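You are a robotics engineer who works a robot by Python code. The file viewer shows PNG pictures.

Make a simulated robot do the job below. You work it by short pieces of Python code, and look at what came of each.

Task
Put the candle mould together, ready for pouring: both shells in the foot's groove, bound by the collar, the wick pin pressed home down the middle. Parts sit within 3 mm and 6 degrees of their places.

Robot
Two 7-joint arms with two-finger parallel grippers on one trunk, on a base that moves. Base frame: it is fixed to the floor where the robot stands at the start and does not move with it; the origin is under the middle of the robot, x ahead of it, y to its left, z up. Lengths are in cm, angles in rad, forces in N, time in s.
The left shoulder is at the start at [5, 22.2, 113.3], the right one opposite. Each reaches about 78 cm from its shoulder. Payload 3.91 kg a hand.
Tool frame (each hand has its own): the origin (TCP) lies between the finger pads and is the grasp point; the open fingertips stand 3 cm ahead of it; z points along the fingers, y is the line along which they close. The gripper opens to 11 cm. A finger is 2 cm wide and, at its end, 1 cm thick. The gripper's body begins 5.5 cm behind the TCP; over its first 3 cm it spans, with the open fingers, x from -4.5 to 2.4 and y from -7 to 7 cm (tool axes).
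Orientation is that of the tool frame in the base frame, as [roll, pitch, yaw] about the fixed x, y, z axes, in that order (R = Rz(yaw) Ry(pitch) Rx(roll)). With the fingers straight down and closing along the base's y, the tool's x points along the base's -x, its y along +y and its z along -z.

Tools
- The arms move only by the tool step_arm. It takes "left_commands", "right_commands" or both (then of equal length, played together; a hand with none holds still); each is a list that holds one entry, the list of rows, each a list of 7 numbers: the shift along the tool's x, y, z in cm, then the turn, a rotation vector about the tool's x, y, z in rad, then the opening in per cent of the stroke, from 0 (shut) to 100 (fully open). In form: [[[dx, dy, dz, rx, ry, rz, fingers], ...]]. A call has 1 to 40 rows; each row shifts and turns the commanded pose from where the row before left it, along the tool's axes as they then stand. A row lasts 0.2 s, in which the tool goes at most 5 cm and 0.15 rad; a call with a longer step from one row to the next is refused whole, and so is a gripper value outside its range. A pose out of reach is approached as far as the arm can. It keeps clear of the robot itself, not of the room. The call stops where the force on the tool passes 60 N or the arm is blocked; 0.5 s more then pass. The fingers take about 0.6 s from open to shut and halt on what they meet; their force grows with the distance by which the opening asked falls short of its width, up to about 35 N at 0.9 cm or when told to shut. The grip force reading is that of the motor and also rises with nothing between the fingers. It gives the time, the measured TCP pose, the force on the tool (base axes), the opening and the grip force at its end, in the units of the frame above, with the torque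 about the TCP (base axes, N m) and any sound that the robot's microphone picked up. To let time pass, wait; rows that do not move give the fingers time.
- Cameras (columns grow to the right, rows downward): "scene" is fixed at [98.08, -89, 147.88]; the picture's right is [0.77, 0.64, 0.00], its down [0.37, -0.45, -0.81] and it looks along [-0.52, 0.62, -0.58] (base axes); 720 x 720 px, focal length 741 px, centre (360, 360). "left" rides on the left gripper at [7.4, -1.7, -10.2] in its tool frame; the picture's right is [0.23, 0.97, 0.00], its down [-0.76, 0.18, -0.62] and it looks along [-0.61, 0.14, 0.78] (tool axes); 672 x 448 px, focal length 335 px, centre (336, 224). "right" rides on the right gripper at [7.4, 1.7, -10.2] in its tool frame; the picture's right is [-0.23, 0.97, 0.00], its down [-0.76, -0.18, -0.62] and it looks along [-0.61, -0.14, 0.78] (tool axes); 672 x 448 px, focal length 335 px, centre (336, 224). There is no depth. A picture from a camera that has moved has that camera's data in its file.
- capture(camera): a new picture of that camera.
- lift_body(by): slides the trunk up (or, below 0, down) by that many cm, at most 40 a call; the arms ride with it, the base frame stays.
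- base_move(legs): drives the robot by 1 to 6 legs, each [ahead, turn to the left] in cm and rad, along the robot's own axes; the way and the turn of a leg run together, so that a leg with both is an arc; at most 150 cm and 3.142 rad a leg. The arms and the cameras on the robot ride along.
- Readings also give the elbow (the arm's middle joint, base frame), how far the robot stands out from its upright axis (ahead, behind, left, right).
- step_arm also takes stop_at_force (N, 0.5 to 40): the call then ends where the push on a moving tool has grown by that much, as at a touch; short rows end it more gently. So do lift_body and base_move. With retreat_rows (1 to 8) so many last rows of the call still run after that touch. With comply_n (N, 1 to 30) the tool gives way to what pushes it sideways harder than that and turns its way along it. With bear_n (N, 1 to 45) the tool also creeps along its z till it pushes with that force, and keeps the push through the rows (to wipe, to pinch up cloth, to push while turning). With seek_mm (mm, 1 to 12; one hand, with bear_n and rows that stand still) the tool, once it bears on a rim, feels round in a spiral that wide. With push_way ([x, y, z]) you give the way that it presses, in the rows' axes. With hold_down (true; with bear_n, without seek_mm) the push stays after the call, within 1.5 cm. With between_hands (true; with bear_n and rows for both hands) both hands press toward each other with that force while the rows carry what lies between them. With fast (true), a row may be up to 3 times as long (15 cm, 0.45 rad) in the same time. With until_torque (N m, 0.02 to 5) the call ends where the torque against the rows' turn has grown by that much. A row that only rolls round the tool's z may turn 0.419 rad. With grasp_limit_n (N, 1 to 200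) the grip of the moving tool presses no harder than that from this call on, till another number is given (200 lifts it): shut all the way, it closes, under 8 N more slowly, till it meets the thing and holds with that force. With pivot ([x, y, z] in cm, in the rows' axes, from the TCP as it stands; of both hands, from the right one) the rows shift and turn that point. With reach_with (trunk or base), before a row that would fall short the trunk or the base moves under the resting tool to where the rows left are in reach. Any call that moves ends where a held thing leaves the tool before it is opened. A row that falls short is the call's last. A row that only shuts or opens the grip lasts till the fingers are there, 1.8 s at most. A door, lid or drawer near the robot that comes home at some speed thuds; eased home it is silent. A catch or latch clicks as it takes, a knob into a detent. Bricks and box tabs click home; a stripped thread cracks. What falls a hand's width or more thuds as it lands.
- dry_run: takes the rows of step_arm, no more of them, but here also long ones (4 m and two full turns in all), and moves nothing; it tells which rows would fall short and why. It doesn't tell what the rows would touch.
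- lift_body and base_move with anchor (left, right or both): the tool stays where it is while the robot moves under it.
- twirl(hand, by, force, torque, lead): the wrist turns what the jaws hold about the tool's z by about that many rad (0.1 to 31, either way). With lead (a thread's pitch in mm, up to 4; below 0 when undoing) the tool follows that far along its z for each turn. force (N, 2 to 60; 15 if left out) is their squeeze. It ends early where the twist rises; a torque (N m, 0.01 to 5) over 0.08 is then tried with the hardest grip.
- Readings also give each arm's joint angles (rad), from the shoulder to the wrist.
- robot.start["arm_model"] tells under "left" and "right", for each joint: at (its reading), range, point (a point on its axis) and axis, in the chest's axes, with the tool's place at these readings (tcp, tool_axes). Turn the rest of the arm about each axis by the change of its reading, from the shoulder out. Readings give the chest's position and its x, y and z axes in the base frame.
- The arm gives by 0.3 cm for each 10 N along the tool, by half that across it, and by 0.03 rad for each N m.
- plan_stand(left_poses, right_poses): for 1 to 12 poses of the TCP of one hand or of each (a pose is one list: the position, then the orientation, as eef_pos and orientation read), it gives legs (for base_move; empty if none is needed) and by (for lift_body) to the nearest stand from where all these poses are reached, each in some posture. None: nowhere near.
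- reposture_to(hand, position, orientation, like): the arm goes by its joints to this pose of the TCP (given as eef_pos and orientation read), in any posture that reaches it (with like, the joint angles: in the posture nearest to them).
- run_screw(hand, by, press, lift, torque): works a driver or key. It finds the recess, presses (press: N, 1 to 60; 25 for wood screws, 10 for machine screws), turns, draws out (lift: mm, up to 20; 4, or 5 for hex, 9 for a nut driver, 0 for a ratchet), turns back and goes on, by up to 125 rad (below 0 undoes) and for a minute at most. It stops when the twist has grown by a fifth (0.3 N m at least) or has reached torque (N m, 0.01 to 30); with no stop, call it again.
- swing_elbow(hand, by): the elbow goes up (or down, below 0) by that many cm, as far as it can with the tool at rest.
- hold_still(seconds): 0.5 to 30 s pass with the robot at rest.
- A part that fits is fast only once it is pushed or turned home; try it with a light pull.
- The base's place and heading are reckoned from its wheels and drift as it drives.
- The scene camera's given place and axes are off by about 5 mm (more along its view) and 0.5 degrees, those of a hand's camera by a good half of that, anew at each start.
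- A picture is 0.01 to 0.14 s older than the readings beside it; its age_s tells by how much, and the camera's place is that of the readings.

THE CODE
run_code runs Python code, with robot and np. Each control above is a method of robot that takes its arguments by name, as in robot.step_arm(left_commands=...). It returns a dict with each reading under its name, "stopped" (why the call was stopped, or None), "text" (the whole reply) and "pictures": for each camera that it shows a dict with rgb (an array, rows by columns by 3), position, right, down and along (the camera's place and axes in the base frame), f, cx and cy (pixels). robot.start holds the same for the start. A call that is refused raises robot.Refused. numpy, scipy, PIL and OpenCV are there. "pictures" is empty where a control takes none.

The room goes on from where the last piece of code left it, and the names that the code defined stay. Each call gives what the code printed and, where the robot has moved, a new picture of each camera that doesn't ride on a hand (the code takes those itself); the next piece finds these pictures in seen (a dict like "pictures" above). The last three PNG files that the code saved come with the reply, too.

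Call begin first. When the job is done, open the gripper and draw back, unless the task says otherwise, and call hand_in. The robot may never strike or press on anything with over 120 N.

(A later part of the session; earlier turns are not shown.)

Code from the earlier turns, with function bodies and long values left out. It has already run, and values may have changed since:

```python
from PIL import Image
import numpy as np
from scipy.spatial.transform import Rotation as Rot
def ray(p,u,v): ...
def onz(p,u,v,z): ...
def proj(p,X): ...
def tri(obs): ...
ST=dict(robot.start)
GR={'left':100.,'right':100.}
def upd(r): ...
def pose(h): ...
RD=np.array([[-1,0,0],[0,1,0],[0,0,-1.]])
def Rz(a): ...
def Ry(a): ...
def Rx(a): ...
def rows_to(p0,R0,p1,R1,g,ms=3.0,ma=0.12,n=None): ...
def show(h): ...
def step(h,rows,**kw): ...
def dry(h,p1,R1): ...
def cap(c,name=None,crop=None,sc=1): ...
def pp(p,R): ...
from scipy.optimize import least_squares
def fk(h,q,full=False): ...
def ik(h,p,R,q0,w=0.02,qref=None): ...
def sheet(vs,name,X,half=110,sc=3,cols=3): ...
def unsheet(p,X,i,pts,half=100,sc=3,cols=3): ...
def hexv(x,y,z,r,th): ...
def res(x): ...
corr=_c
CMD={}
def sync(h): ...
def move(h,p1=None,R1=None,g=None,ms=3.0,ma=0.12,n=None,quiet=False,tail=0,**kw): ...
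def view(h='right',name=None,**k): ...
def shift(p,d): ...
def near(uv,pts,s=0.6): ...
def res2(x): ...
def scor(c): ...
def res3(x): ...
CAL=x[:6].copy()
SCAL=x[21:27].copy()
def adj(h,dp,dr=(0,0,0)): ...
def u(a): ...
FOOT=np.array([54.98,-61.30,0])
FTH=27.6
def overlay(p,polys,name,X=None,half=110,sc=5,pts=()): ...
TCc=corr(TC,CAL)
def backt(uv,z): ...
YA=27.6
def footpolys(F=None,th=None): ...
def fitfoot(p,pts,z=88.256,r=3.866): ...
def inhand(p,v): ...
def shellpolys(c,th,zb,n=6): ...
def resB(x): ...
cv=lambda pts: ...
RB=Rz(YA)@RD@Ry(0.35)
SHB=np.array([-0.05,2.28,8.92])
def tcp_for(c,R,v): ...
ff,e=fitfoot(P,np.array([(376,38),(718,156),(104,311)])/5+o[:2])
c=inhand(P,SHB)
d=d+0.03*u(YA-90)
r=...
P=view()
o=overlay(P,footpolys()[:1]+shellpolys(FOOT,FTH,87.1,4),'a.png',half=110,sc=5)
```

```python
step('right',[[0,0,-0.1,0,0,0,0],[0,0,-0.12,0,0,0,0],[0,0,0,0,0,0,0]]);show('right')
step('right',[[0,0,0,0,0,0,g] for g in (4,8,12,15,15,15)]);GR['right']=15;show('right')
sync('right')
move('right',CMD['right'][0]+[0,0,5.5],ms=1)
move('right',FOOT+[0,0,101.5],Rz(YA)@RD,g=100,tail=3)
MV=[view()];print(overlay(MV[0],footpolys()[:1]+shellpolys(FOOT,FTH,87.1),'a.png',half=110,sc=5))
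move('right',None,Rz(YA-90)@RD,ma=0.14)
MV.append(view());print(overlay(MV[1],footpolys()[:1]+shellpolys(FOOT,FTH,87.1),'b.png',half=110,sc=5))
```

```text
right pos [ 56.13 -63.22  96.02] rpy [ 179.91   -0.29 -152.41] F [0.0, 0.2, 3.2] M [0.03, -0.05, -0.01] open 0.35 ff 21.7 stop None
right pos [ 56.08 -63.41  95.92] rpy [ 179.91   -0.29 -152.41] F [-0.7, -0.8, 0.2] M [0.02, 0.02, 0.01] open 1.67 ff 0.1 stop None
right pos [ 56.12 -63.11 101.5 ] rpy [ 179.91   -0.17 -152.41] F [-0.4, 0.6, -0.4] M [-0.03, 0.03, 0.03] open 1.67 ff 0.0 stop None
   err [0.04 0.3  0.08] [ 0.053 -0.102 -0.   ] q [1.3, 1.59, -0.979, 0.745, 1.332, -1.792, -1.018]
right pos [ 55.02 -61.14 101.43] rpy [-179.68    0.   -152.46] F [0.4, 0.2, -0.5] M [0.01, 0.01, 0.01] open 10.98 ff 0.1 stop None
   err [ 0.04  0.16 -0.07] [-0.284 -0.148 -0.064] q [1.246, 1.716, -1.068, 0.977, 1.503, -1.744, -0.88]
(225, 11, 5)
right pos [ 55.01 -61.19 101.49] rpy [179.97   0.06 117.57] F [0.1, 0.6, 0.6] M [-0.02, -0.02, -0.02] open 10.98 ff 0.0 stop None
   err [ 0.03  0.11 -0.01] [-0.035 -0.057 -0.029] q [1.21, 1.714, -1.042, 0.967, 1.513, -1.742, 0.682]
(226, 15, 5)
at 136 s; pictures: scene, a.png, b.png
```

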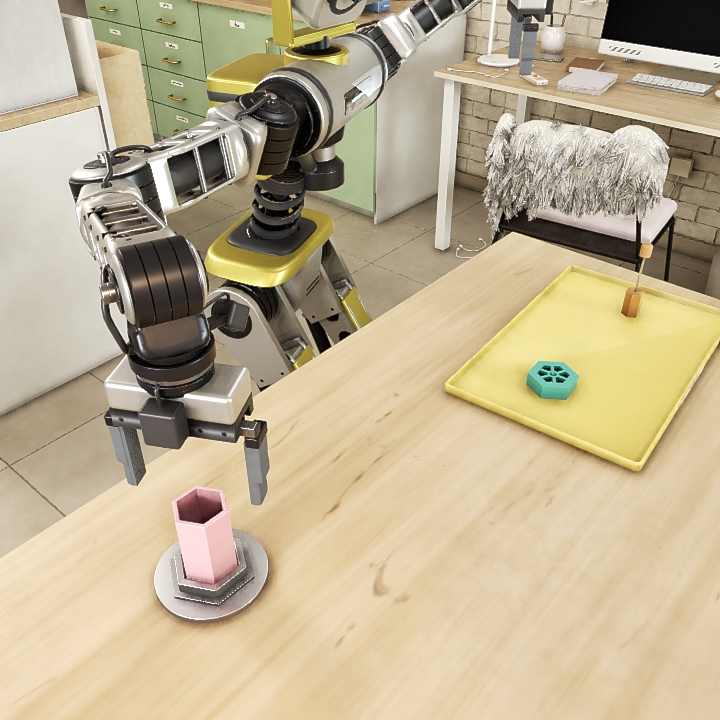

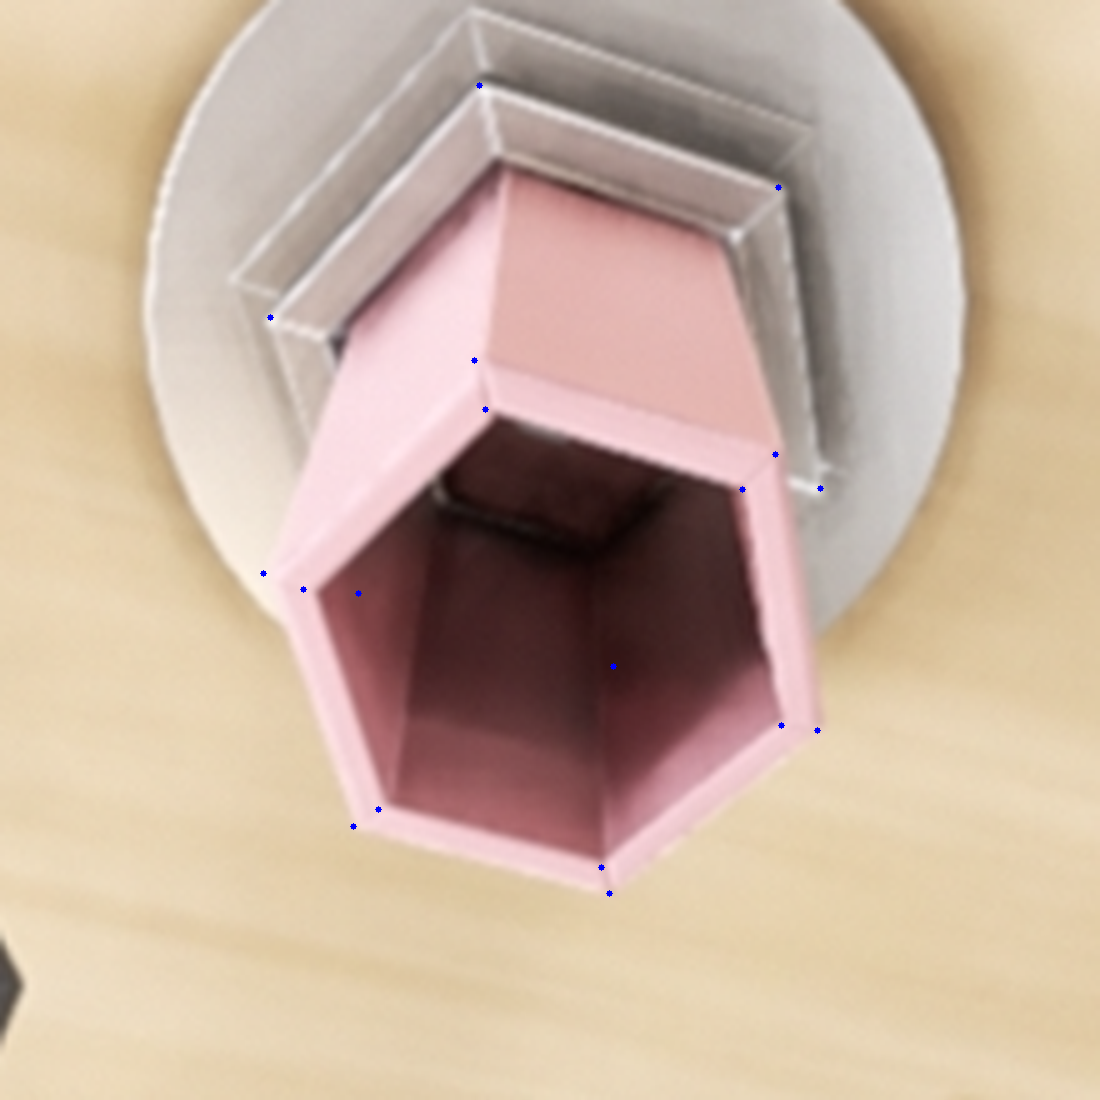

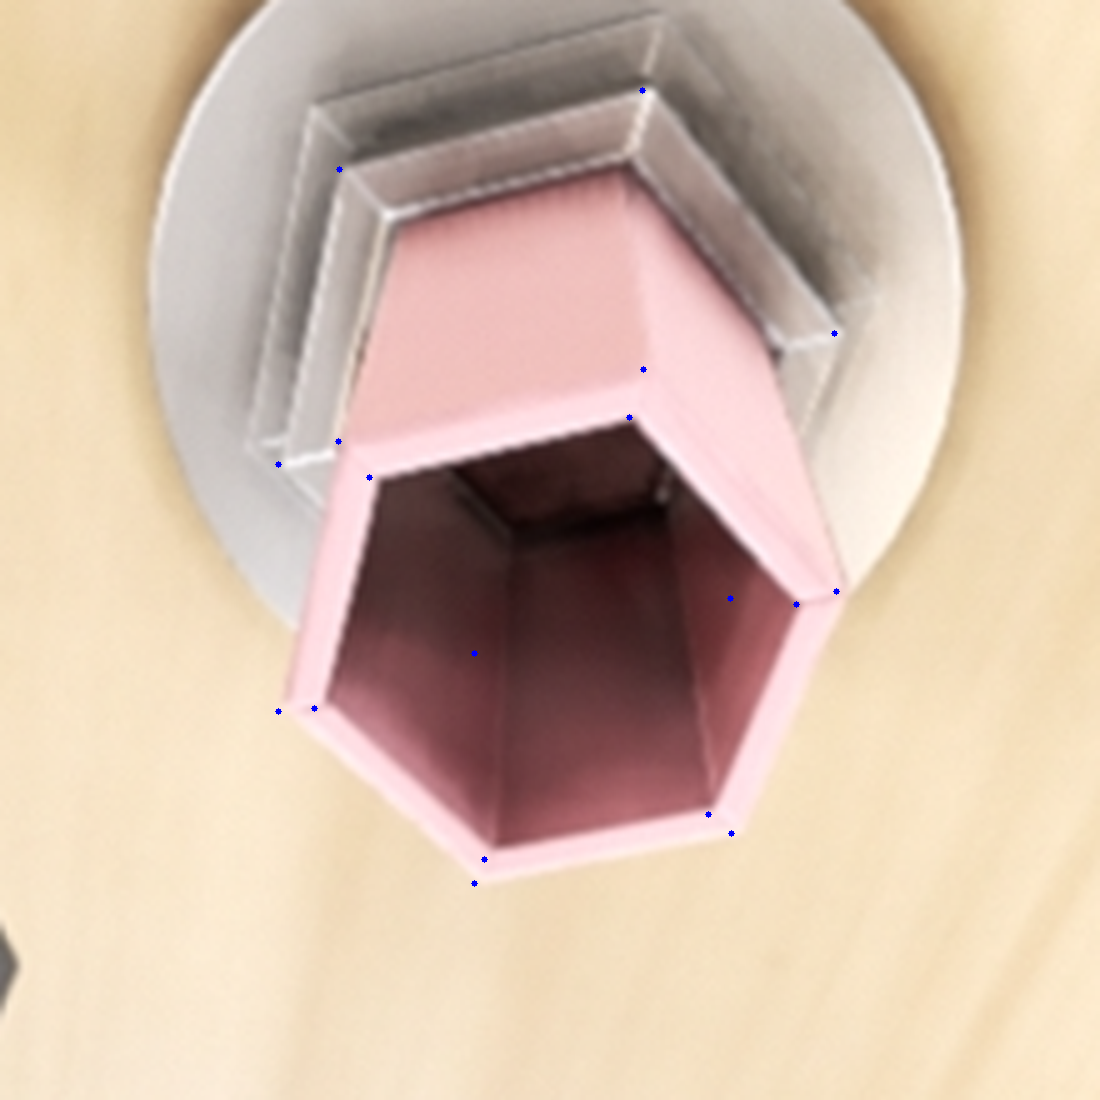

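```python
adj('right',(0.03,0.13,-0.02),(-0.1,-0.08,0))
move('right',FOOT+[0,0,103],Rz(0)@RD,quiet=True)
move('right',[66.8,-10.8,101],Rz(30)@RD)
CV=[view()]
for yaw in (-30,30,90):
    move('right',[66.8,-10.8,94.5],Rz(yaw)@RD,ma=0.14);CV.append(view())
XC=[66.8,-10.8,88]
sheet(CV,'a.png',XC,half=90,sc=4,cols=2)
```

```text
right pos [ 66.76 -10.74 101.  ] rpy [-179.85   -0.4  -149.89] F [0.1, 0.8, 0.4] M [0.02, 0.0, -0.01] open 10.98 ff 0.1 stop None
   err [-0.04  0.06  0.  ] [-0.329  0.273  0.115] q [1.463, 0.829, -1.21, 1.47, 1.466, -1.85, 0.419]
right pos [ 66.89 -10.78  94.42] rpy [-179.85   -0.06  150.  ] F [-0.2, -0.1, -0.6] M [0.01, 0.0, -0.03] open 10.98 ff 0.0 stop None
   err [ 0.09  0.02 -0.08] [-0.1    0.124  0.   ] q [1.346, 0.846, -1.218, 1.492, 1.407, -1.74, 1.461]
right pos [ 66.83 -10.73  94.29] rpy [ 179.97   -0.06 -149.77] F [-0.1, 0.8, 0.3] M [0.01, 0.01, 0.02] open 10.98 ff 0.1 stop None
   err [ 0.03  0.07 -0.21] [0.001 0.067 0.229] q [1.346, 0.852, -1.237, 1.494, 1.41, -1.721, 0.41]
right pos [ 66.77 -10.7   94.44] rpy [179.91   0.17 -89.78] F [0.0, 0.1, -0.4] M [0.04, 0.02, 0.0] open 10.98 ff 0.1 stop None
   err [-0.03  0.1  -0.06] [0.172 0.092 0.218] q [1.389, 0.857, -1.288, 1.489, 1.442, -1.705, -0.634]
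at 150 s; pictures: scene, a.png
```

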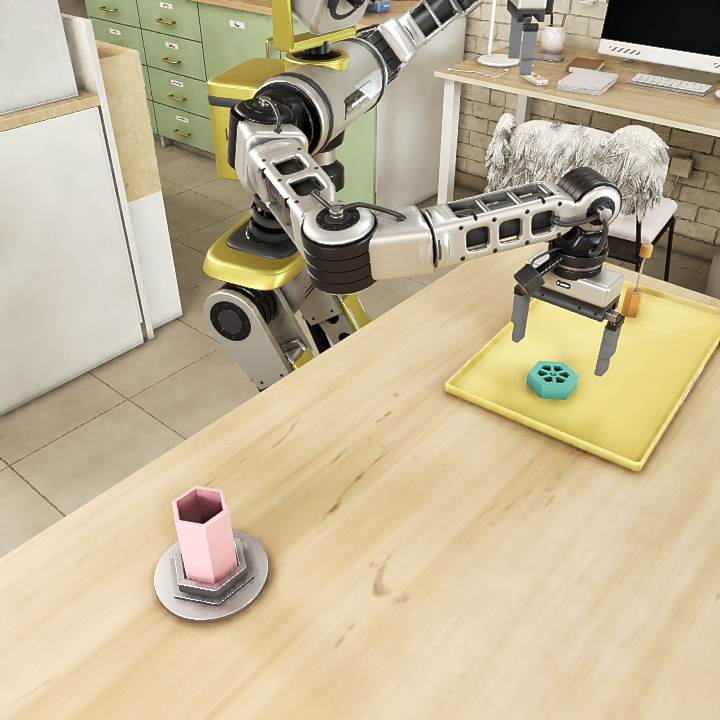

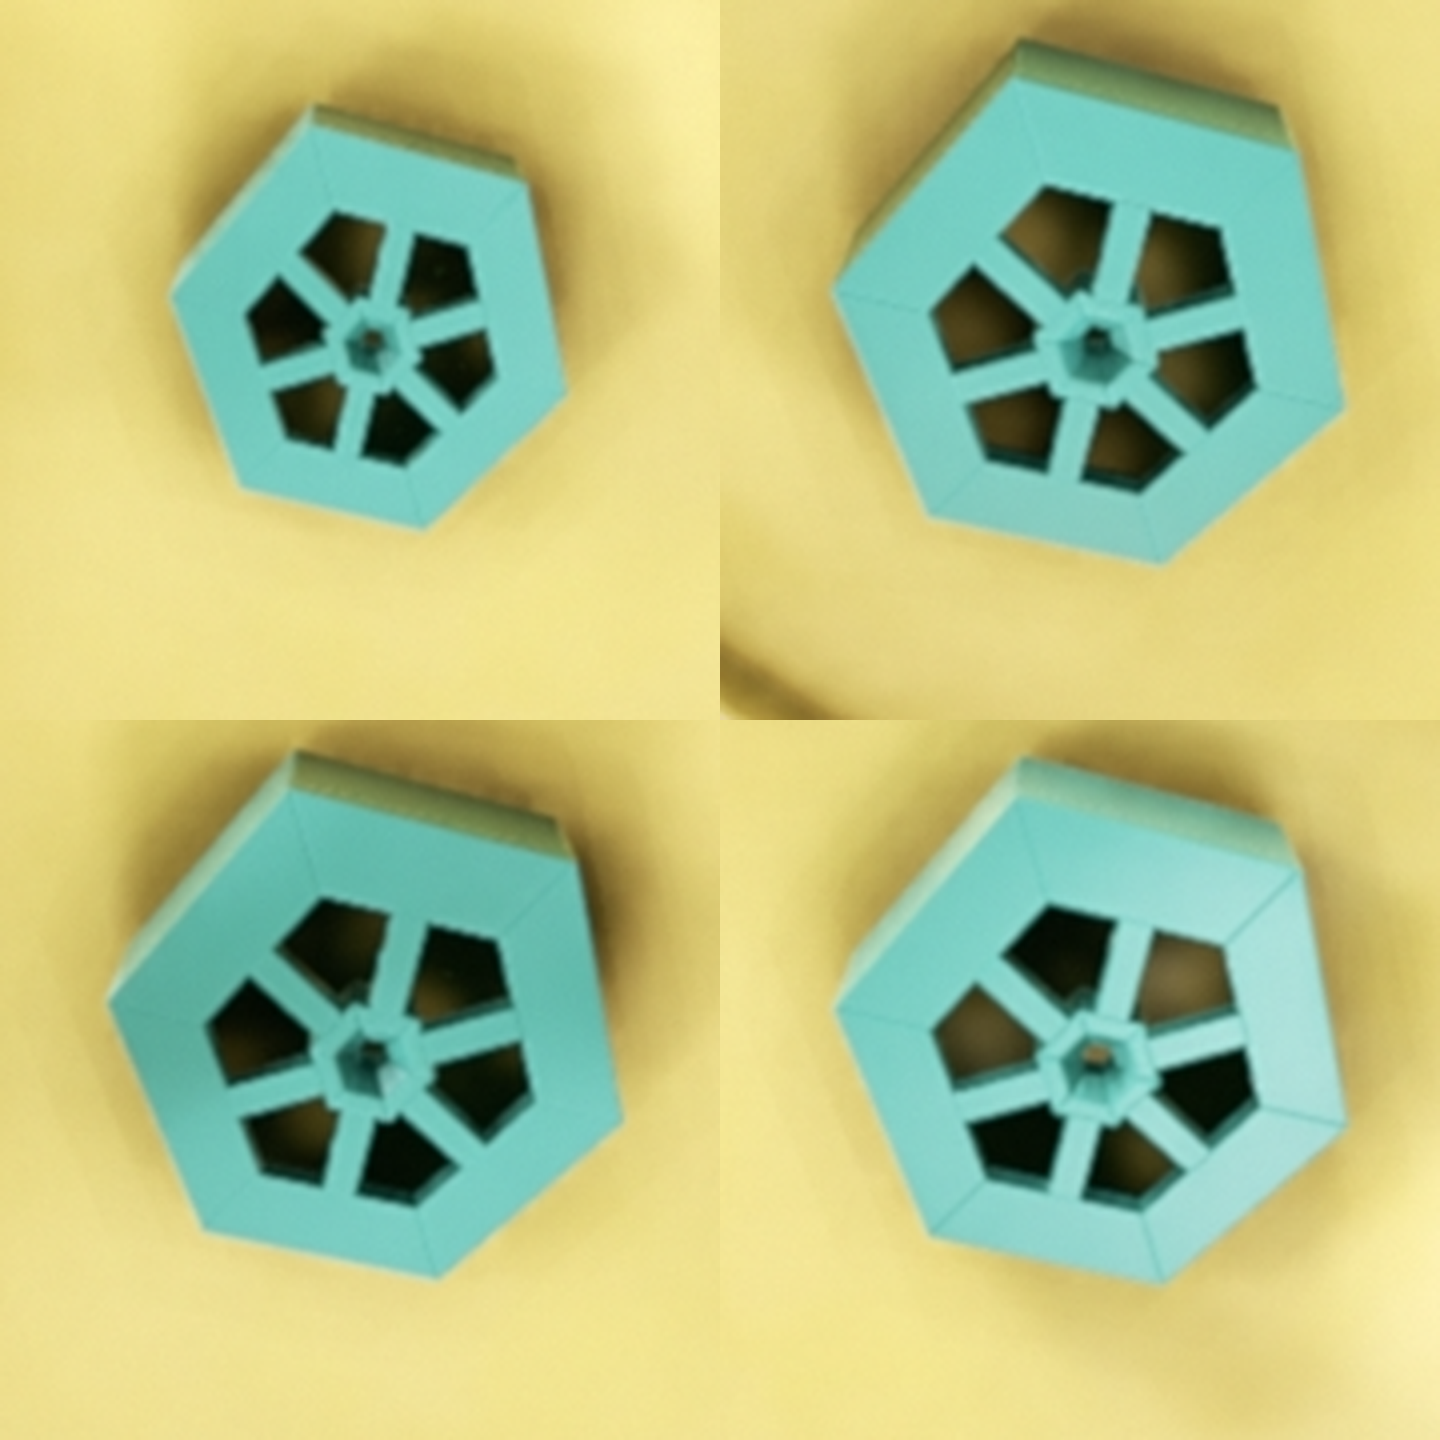

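```python
TOc={0:[(311,124),(528,183),(568,392),(426,530),(240,487),(169,296)],1:[(1014,76),(1298,153),(1346,408),(1164,566),(928,516),(831,291)],2:[(290,788),(576,861),(625,1120),(441,1280),(203,1229),(106,1000)],3:[(1018,795),(1302,869),(1348,1126),(1166,1285),(929,1236),(833,1007)]}
BOc={0:[(313,102),(515,157)],1:[(1021,37),(1279,106)],2:[(296,747),(557,817)],3:[(1023,756),(1282,823)]}
obsC=[(k,i,unsheet(CV[i],XC,i,d[i],half=90,sc=4,cols=2)) for k,d in (('T',TOc),('B',BOc)) for i in d]
def resC(x):
    ax,ay,at,r,zt,zb=x[:6];D=x[6:].reshape(-1,3);out=[]
    for k,i,pts in obsC:
        out+=near(proj(shift(corr(CV[i],CAL),D[i]),hexv(ax,ay,zt if k=='T' else zb,r,at)),pts)
    return np.r_[out,D.ravel()/0.05]
sC=least_squares(resC,np.r_[66.8,-10.8,30,3.6,88.5,86.3,np.zeros(12)]);print(sC.x,np.std(sC.fun)*.6,np.sqrt(np.diag(np.linalg.inv(sC.jac.T@sC.jac)))[:6])
Sx=cap('scene','b.png',crop=(515,345,595,410),sc=12)
s=scor(SCAL);print(proj(s,hexv(sC.x[0],sC.x[1],sC.x[4],sC.x[3],sC.x[2])),proj(s,hexv(sC.x[0],sC.x[1],sC.x[5],sC.x[3],sC.x[2])))
```

```text
[ 66.682 -10.778  33.157   3.378  88.299  86.361  -0.023   0.045  -0.013
  -0.059  -0.025  -0.002   0.033  -0.001   0.025   0.049  -0.018  -0.01 ] 0.2585472850065213 [0.036 0.027 0.101 0.018 0.093 0.112]
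[[579.075 375.657]
 [563.963 362.364]
 [539.115 360.84 ]
 [528.19  372.457]
 [542.665 386.266]
 [568.731 387.949]] [[576.728 387.093]
 [561.838 373.663]
 [537.264 372.12 ]
 [526.418 383.854]
 [540.685 397.798]
 [566.449 399.501]]
at 150 s; pictures: b.png
```

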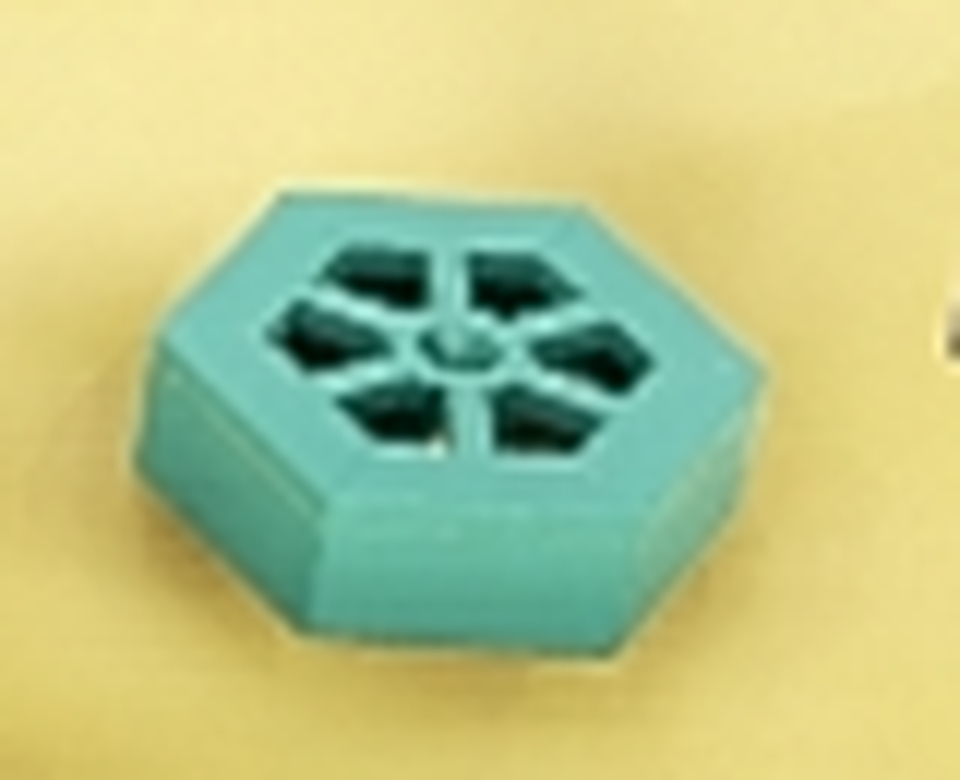

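```python
CC=np.array([66.68,-10.78,0]);CTH=33.16
adj('right',(0.01,0.06,-0.08),(-0.03,0.12,0.12))
move('right',CC+[0,0,94],Rz(CTH)@RD,g=70,tail=2)
move('right',CC+[0,0,89.7],ms=0.8,stop_at_force=4)
P=view();o=overlay(P,[hexv(CC[0],CC[1],88.3,3.378,CTH)],'a.png',half=150,sc=4);print(o)
```

```text
right pos [ 66.75 -10.85  94.02] rpy [ 179.91    0.17 -147.02] F [0.0, -0.1, 0.3] M [0.0, -0.03, 0.01] open 7.68 ff 0.0 stop None
   err [ 0.07 -0.07  0.02] [ 0.17  -0.094 -0.181] q [1.337, 0.857, -1.241, 1.503, 1.407, -1.709, 0.365]
right pos [ 66.61 -10.91  89.66] rpy [ 179.91    0.17 -146.96] F [-0.9, 0.4, -0.7] M [0.0, -0.01, 0.03] open 7.68 ff 0.0 stop None
   err [-0.07 -0.13 -0.04] [ 0.17  -0.094 -0.124] q [1.257, 0.853, -1.26, 1.492, 1.361, -1.62, 0.353]
(190, 37, 4)
at 155 s; pictures: scene, a.png
```

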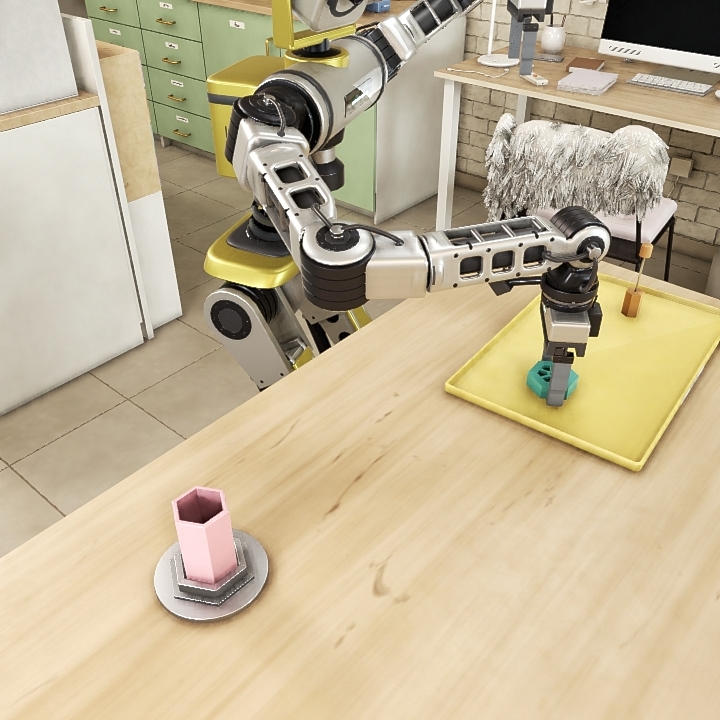

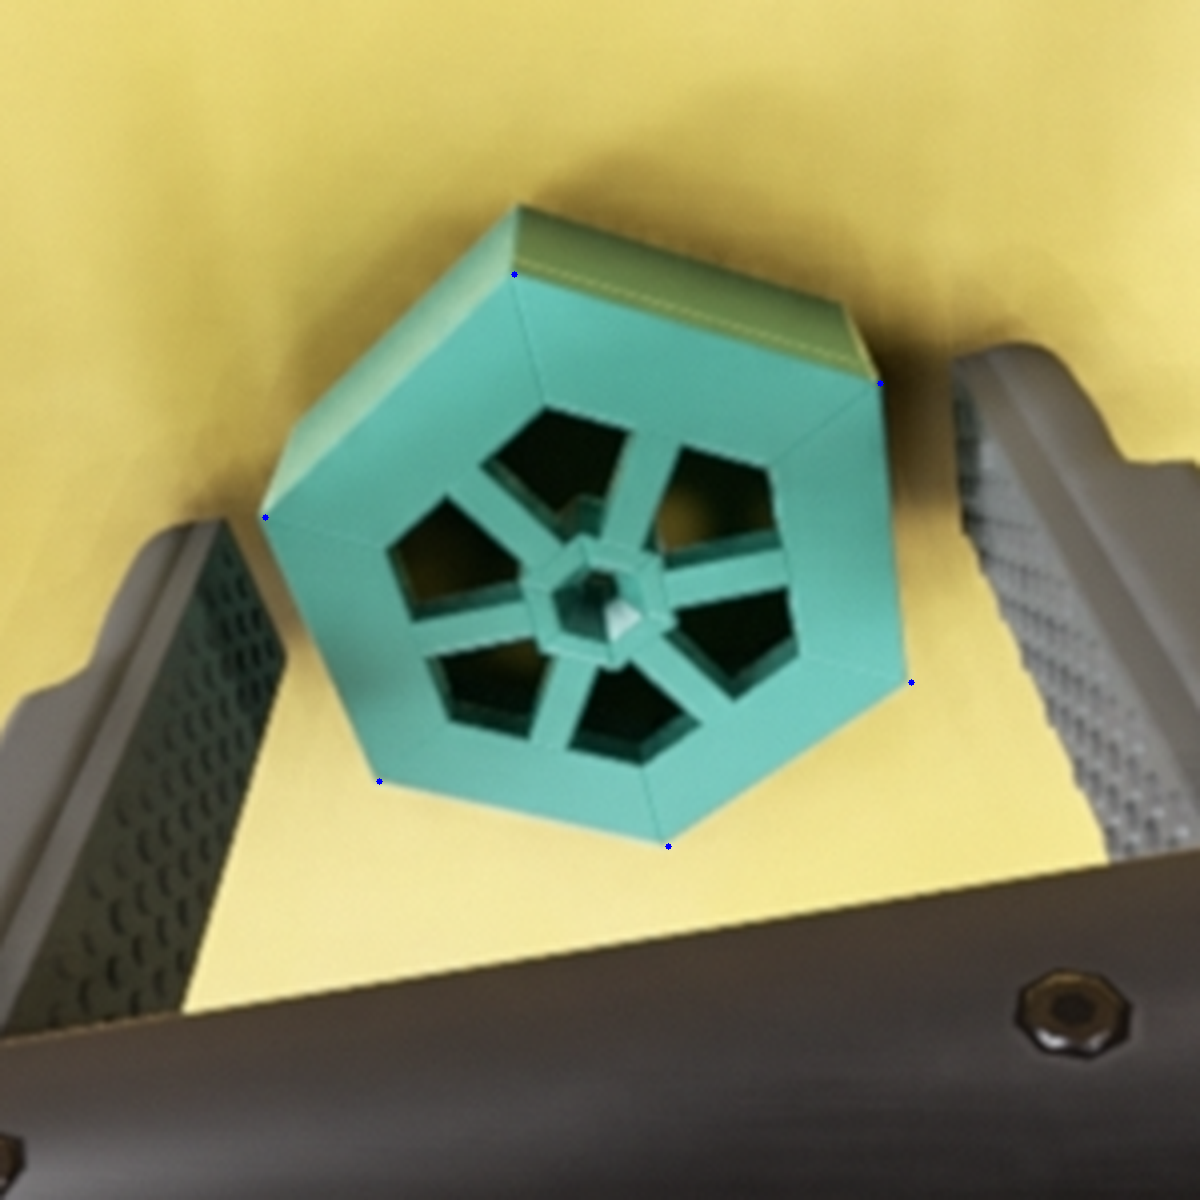

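```python
move('right',CMD['right'][0]+[0.03,0.09,0],quiet=True)
step('right',[[0,0,0,0,0,0,g] for g in (65,60,56,52,48,40,20,0,0)],grasp_limit_n=25);GR['right']=0;show('right')
move('right',CMD['right'][0]+[0,0,4],ms=0.7)
P=view()
Image.fromarray(P['rgb']).crop((220,60,460,300)).resize((1200,1200),Image.LANCZOS).save('a.png')
```

```text
right pos [ 66.78 -10.78  89.69] rpy [ 179.91    0.17 -146.96] F [0.7, 0.9, 0.2] M [0.02, 0.0, 0.03] open 5.83 ff 20.7 stop None
right pos [ 66.68 -10.76  93.85] rpy [ 179.91    0.17 -146.96] F [0.1, 0.1, -0.8] M [0.04, 0.01, 0.04] open 5.83 ff 20.5 stop None
   err [-0.03 -0.07  0.15] [ 0.17  -0.094 -0.124] q [1.321, 0.852, -1.225, 1.501, 1.395, -1.712, 0.361]
at 160 s; pictures: scene, a.png
```

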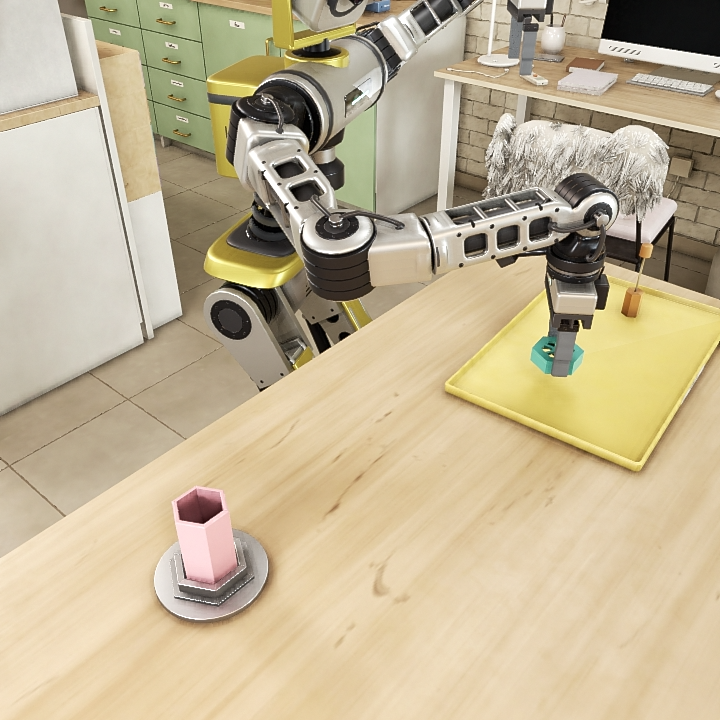

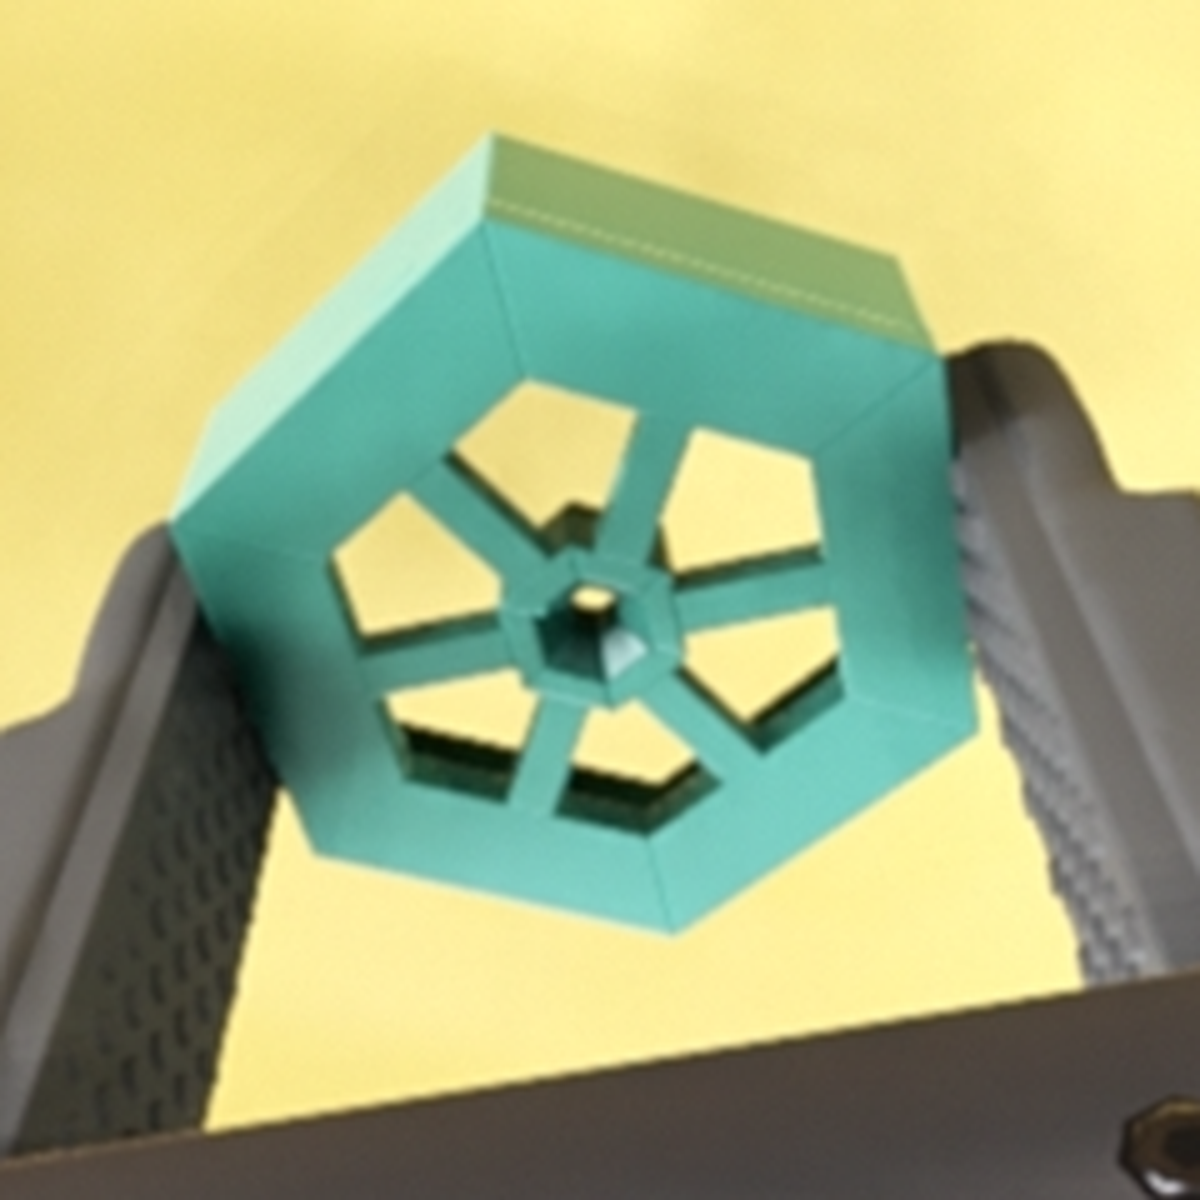

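```python
T=np.array([(484,219),(940,357),(979,731),(676,937),(314,853),(170,524)])/5+[220,60];B=np.array([(494,131),(895,256),(213,412)])/5+[220,60]
def rc(x):
    R=Rot.from_rotvec(x[3:6]).as_matrix()
    return near(proj(TCc,hexv(0,0,0,x[6],0)@R.T+x[:3]),T)+near(proj(TCc,hexv(0,0,x[7],x[6],0)@R.T+x[:3]),B)+[(x[6]-3.37)/0.01,(x[7]-2)/0.1]
s=least_squares(rc,[0,0,1.4,0,0,0,3.37,2]);print(s.x,np.degrees(s.x[3:6]),np.std(s.fun)*.6,np.sqrt(np.diag(np.linalg.inv(s.jac.T@s.jac))))
CHB=s.x[:3]+Rot.from_rotvec(s.x[3:6]).as_matrix()@[0,0,s.x[7]];print(CHB)
TUBE=np.array([55.03,-61.25,0])
RC=Rz(FTH)@RD
move('right',[66,-12,103],quiet=True)
move('right',tcp_for(TUBE+[0,0,99.5],RC,CHB),RC,ms=2.5)
move('right',tcp_for(TUBE+[0,0,96.9],RC,CHB),RC,ms=0.6,stop_at_force=4)
P=view();o=overlay(P,footpolys()[:1]+shellpolys(TUBE,FTH,87.1),'a.png',half=110,sc=5);print(o)
Sx=cap('scene','b.png',crop=(150,450,280,630),sc=6)
```

```text
[ 0.032 -0.008  1.421  0.006  0.004  0.002  3.37   1.992] [0.362 0.216 0.138] 0.17831222253210466 [0.027 0.011 0.047 0.007 0.007 0.003 0.01  0.043]
[ 0.039 -0.021  3.414]
right pos [ 55.   -61.32 103.13] rpy [-179.97    0.06 -152.46] F [0.1, -0.1, -0.2] M [0.0, 0.01, 0.04] open 5.83 ff 20.7 stop None
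   err [-0.055 -0.107  0.216] [-0.004 -0.067 -0.064] q [1.389, 1.667, -1.031, 0.927, 1.361, -1.866, -0.915]
right pos [ 55.19 -61.18 100.45] rpy [-179.91   -0.06 -152.46] F [0.3, -0.7, 0.3] M [-0.03, 0.01, -0.01] open 5.83 ff 21.1 stop None
   err [0.135 0.033 0.136] [-0.107  0.009 -0.064] q [1.346, 1.703, -1.138, 0.967, 1.471, -1.761, -0.887]
(227, 18, 5)
at 168 s; pictures: scene, a.png, b.png
```

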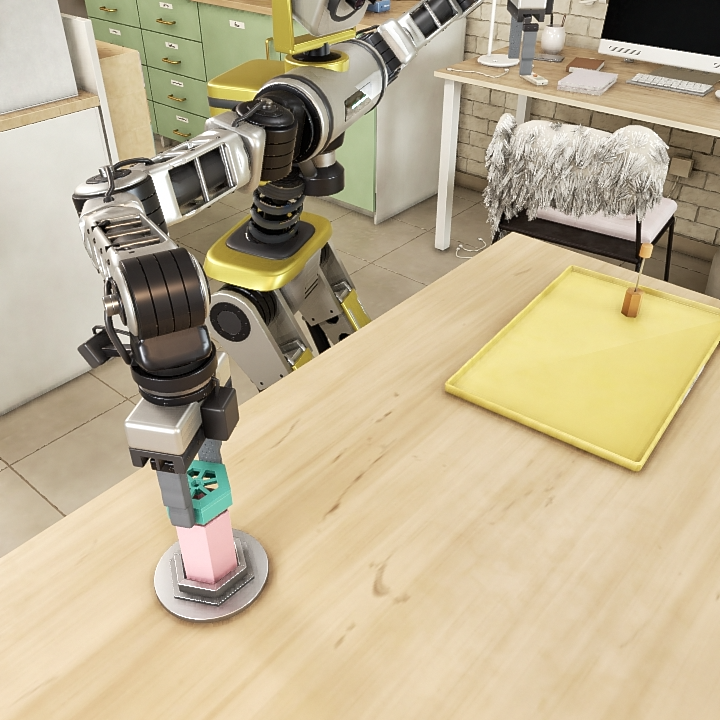

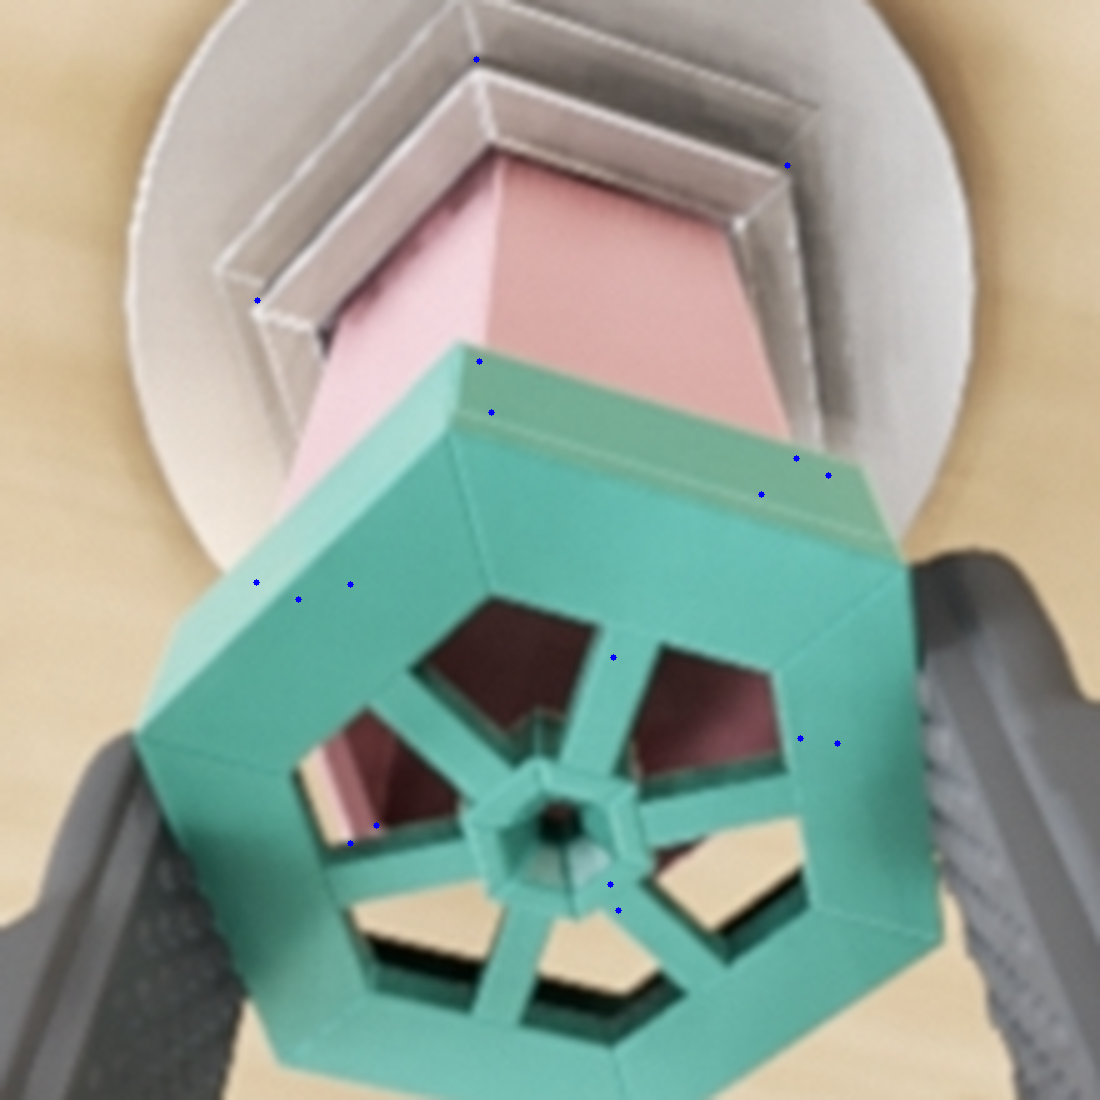

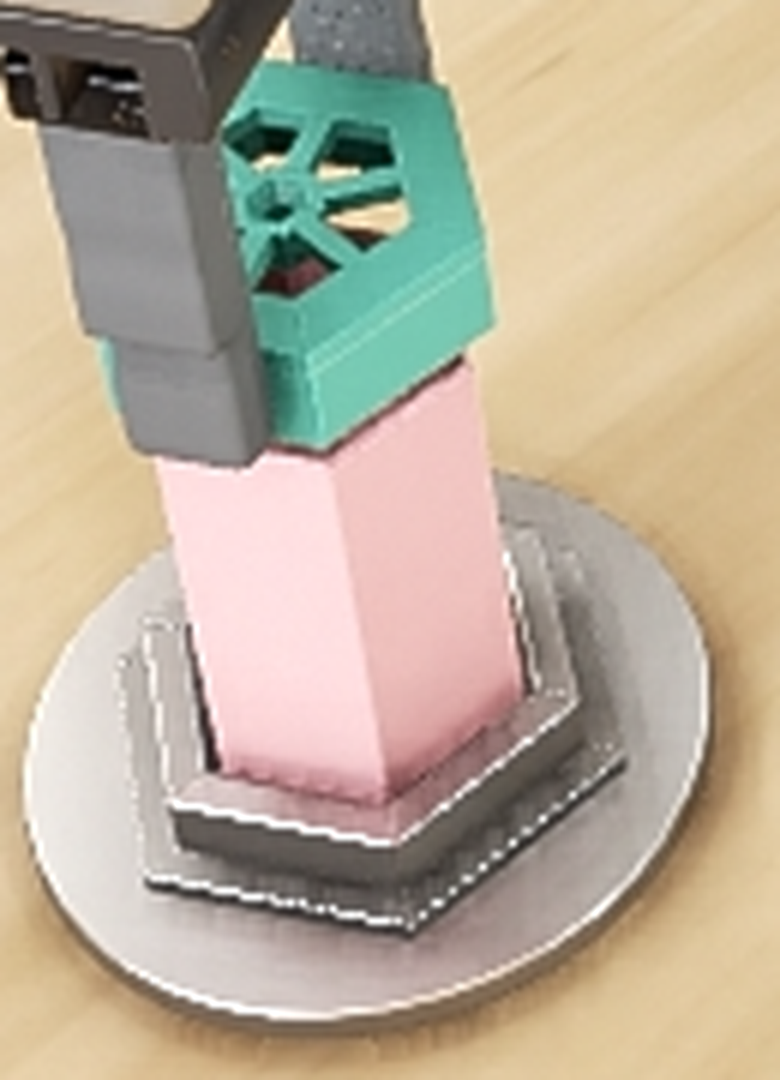

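```python
ff,e=fitfoot(P,np.array([(478,71),(789,176),(256,314)])/5+o[:2]);print(ff,e)
c=inhand(P,CHB);d=np.r_[ff[:2]+[0.03,0.04]-c[:2],0];print(c,d,'in tool',P['tR'].T@d)
move('right',CMD['right'][0]+d*0.8,quiet=True)
r=move('right',CMD['right'][0]+[0,0,-3.0],ms=0.15,stop_at_force=5)
P=view();o=overlay(P,footpolys()[:1],'a.png',X=TUBE+[0,0,94],half=120,sc=4);print(o)
Sx=cap('scene','b.png',crop=(150,450,280,630),sc=6)
```

```text
[ 55.087 -61.258  27.771   0.073] 0.35784867435801315
[ 55.097 -61.226  97.044] [0.019 0.008 0.   ] in tool [-0.021 -0.002 -0.   ]
RESYNC [-0.061 -0.023  0.496]
right pos [ 55.01 -61.23  97.81] rpy [-179.91   -0.06 -152.46] F [0.5, -1.2, 0.9] M [-0.01, -0.02, 0.01] open 5.83 ff 21.2 stop stopped in row 20 (right hand): the force on the tool changed by as much as was asked; the commanded pose now lies on the row's line, as far along as the tool got
   err [-0.061 -0.023  0.496] [-0.107  0.009 -0.064] q [1.311, 1.724, -1.227, 0.99, 1.553, -1.663, -0.876]
(217, 38, 4)
at 174 s; pictures: scene, a.png, b.png
```

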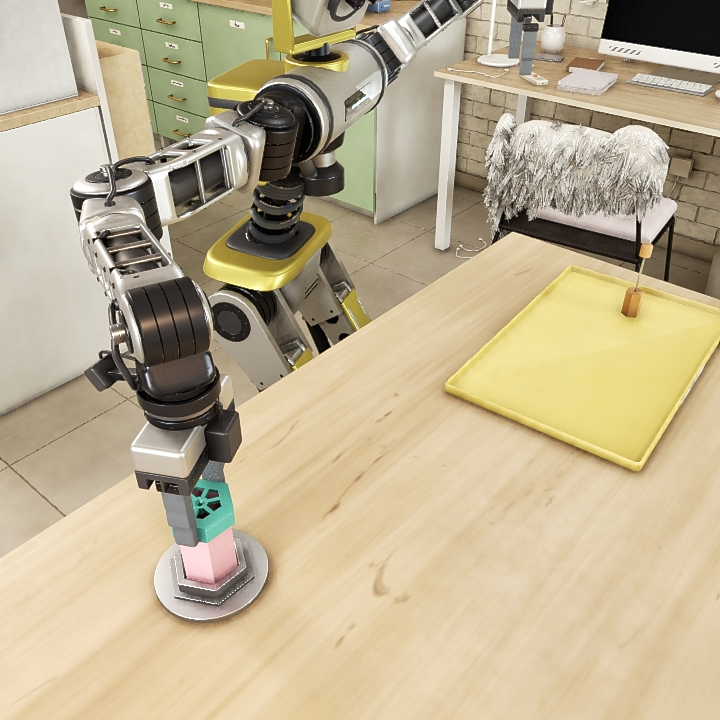

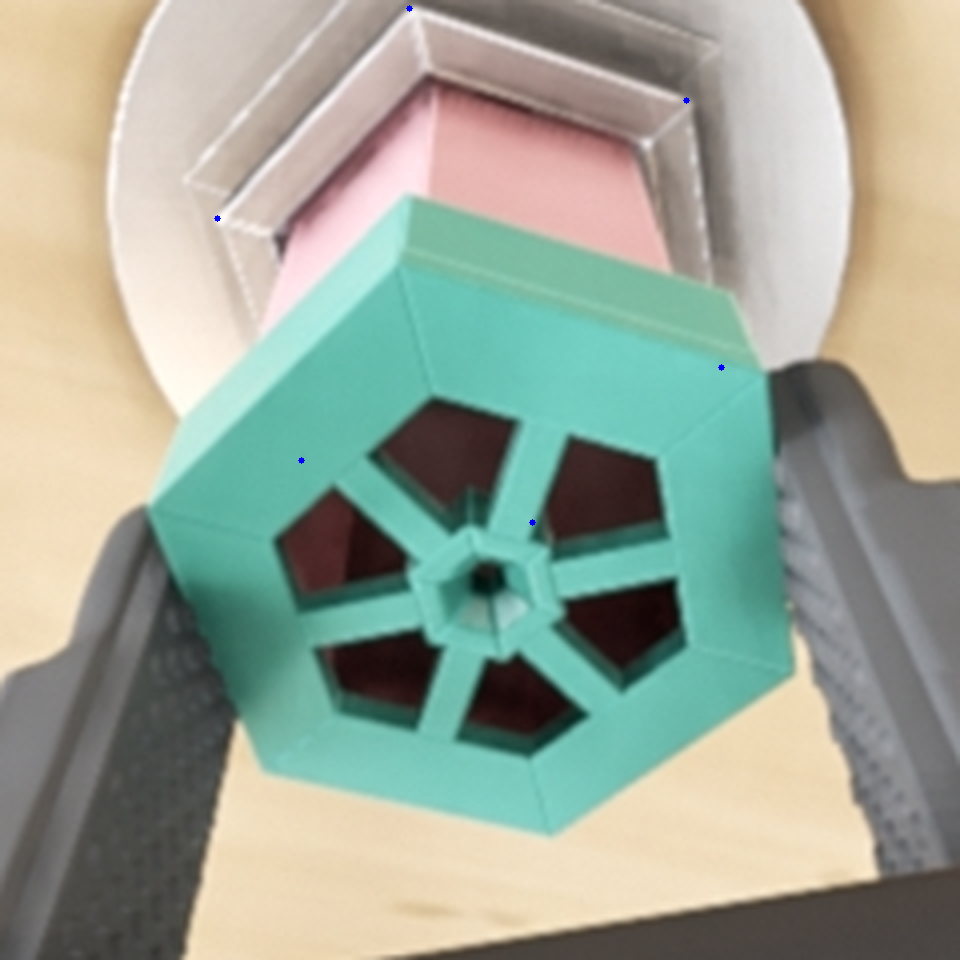

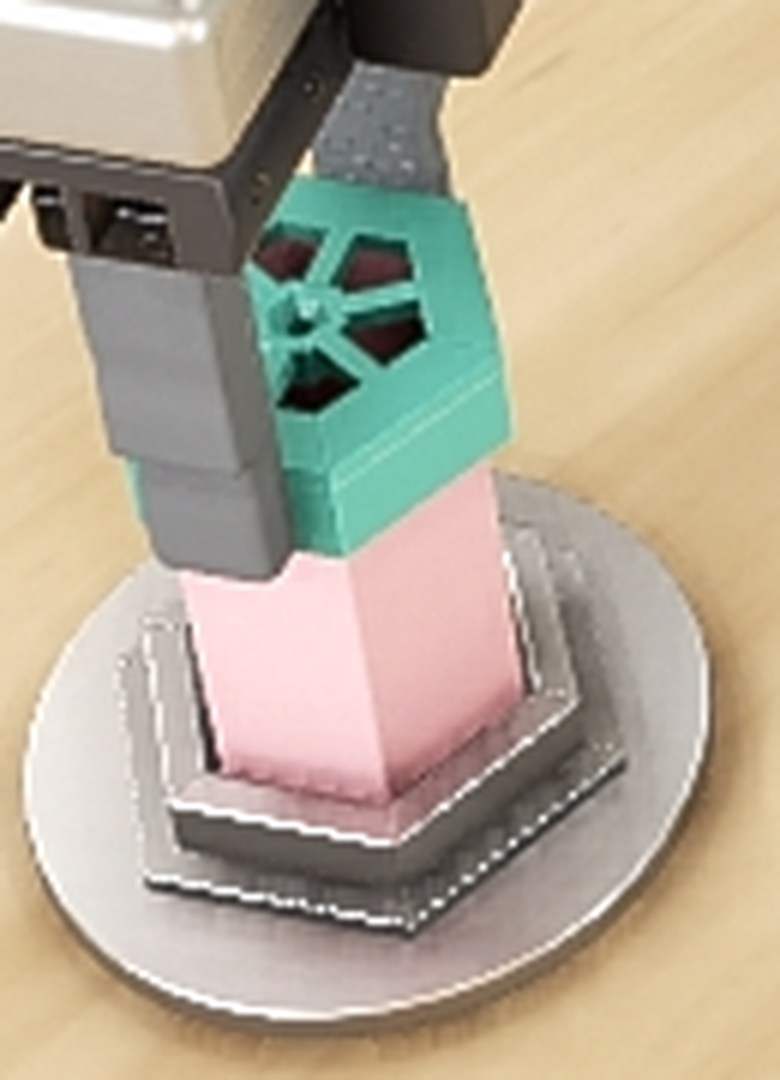

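```python
r=step('right',[[0,0,0,0,0,0,0]]*8,bear_n=10);show('right');print(r['text'].split('\n')[-1])
step('right',[[0,0,-0.15,0,0,0,0],[0,0,-0.13,0,0,0,0],[0,0,0,0,0,0,0]]);show('right')
step('right',[[0,0,0,0,0,0,g] for g in (50,54,58,64,72,80,80)]);GR['right']=80;show('right')
sync('right')
move('right',CMD['right'][0]+[0,0,4.5],ms=1)
move('right',TUBE+[0,0,102],RC,g=100,tail=3)
KV=[view()];o0=overlay(KV[0],footpolys()[:1]+[hexv(TUBE[0],TUBE[1],96.5,3.37,FTH)],'a.png',half=110,sc=5);print(o0)
move('right',None,Rz(YA-90)@RD,ma=0.14)
KV.append(view());o1=overlay(KV[1],footpolys()[:1]+[hexv(TUBE[0],TUBE[1],96.5,3.37,FTH)],'b.png',half=110,sc=5);print(o1)
```

```text
right pos [ 55.01 -61.23  97.8 ] rpy [-179.79    0.11 -152.69] F [0.2, -0.5, 9.3] M [0.05, 0.02, 0.0] open 5.83 ff 21.4 stop None
chest axes: [[0.9454, 0.3259, 0.0003], [-0.3259, 0.9454, -0.0008], [-0.0006, 0.0006, 1.0]]
right pos [ 55.04 -61.26  97.8 ] rpy [ 179.97   -0.06 -152.52] F [0.0, -0.1, 5.5] M [0.07, -0.01, 0.01] open 5.83 ff 20.5 stop None
right pos [ 55.05 -61.25  97.79] rpy [-179.91   -0.11 -152.52] F [-0.1, 0.5, -0.8] M [0.0, 0.05, 0.0] open 8.84 ff 0.0 stop None
right pos [ 54.91 -61.27 102.39] rpy [-179.91   -0.17 -152.52] F [0.5, 0.6, 0.1] M [0.01, 0.0, 0.03] open 8.84 ff 0.1 stop None
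   err [-0.14 -0.02  0.1 ] [-0.026  0.051 -0.   ] q [1.346, 1.686, -1.047, 0.944, 1.41, -1.827, -0.902]
right pos [ 55.18 -61.21 101.7 ] rpy [-179.91   -0.06 -152.52] F [-0.4, 0.3, -0.1] M [0.01, -0.01, -0.01] open 10.98 ff 0.0 stop None
   err [ 0.15  0.04 -0.3 ] [-0.107  0.009 -0.121] q [1.34, 1.688, -1.059, 0.949, 1.422, -1.815, -0.897]
(226, 1, 5)
right pos [ 55.03 -61.37 101.82] rpy [179.85   0.11 117.46] F [0.1, 0.3, 0.7] M [0.02, 0.01, 0.0] open 10.98 ff 0.1 stop None
   err [ 0.   -0.12 -0.18] [-0.033 -0.185 -0.144] q [1.307, 1.693, -1.035, 0.948, 1.435, -1.808, 0.672]
(228, 2, 5)
at 185 s; pictures: scene, a.png, b.png
```

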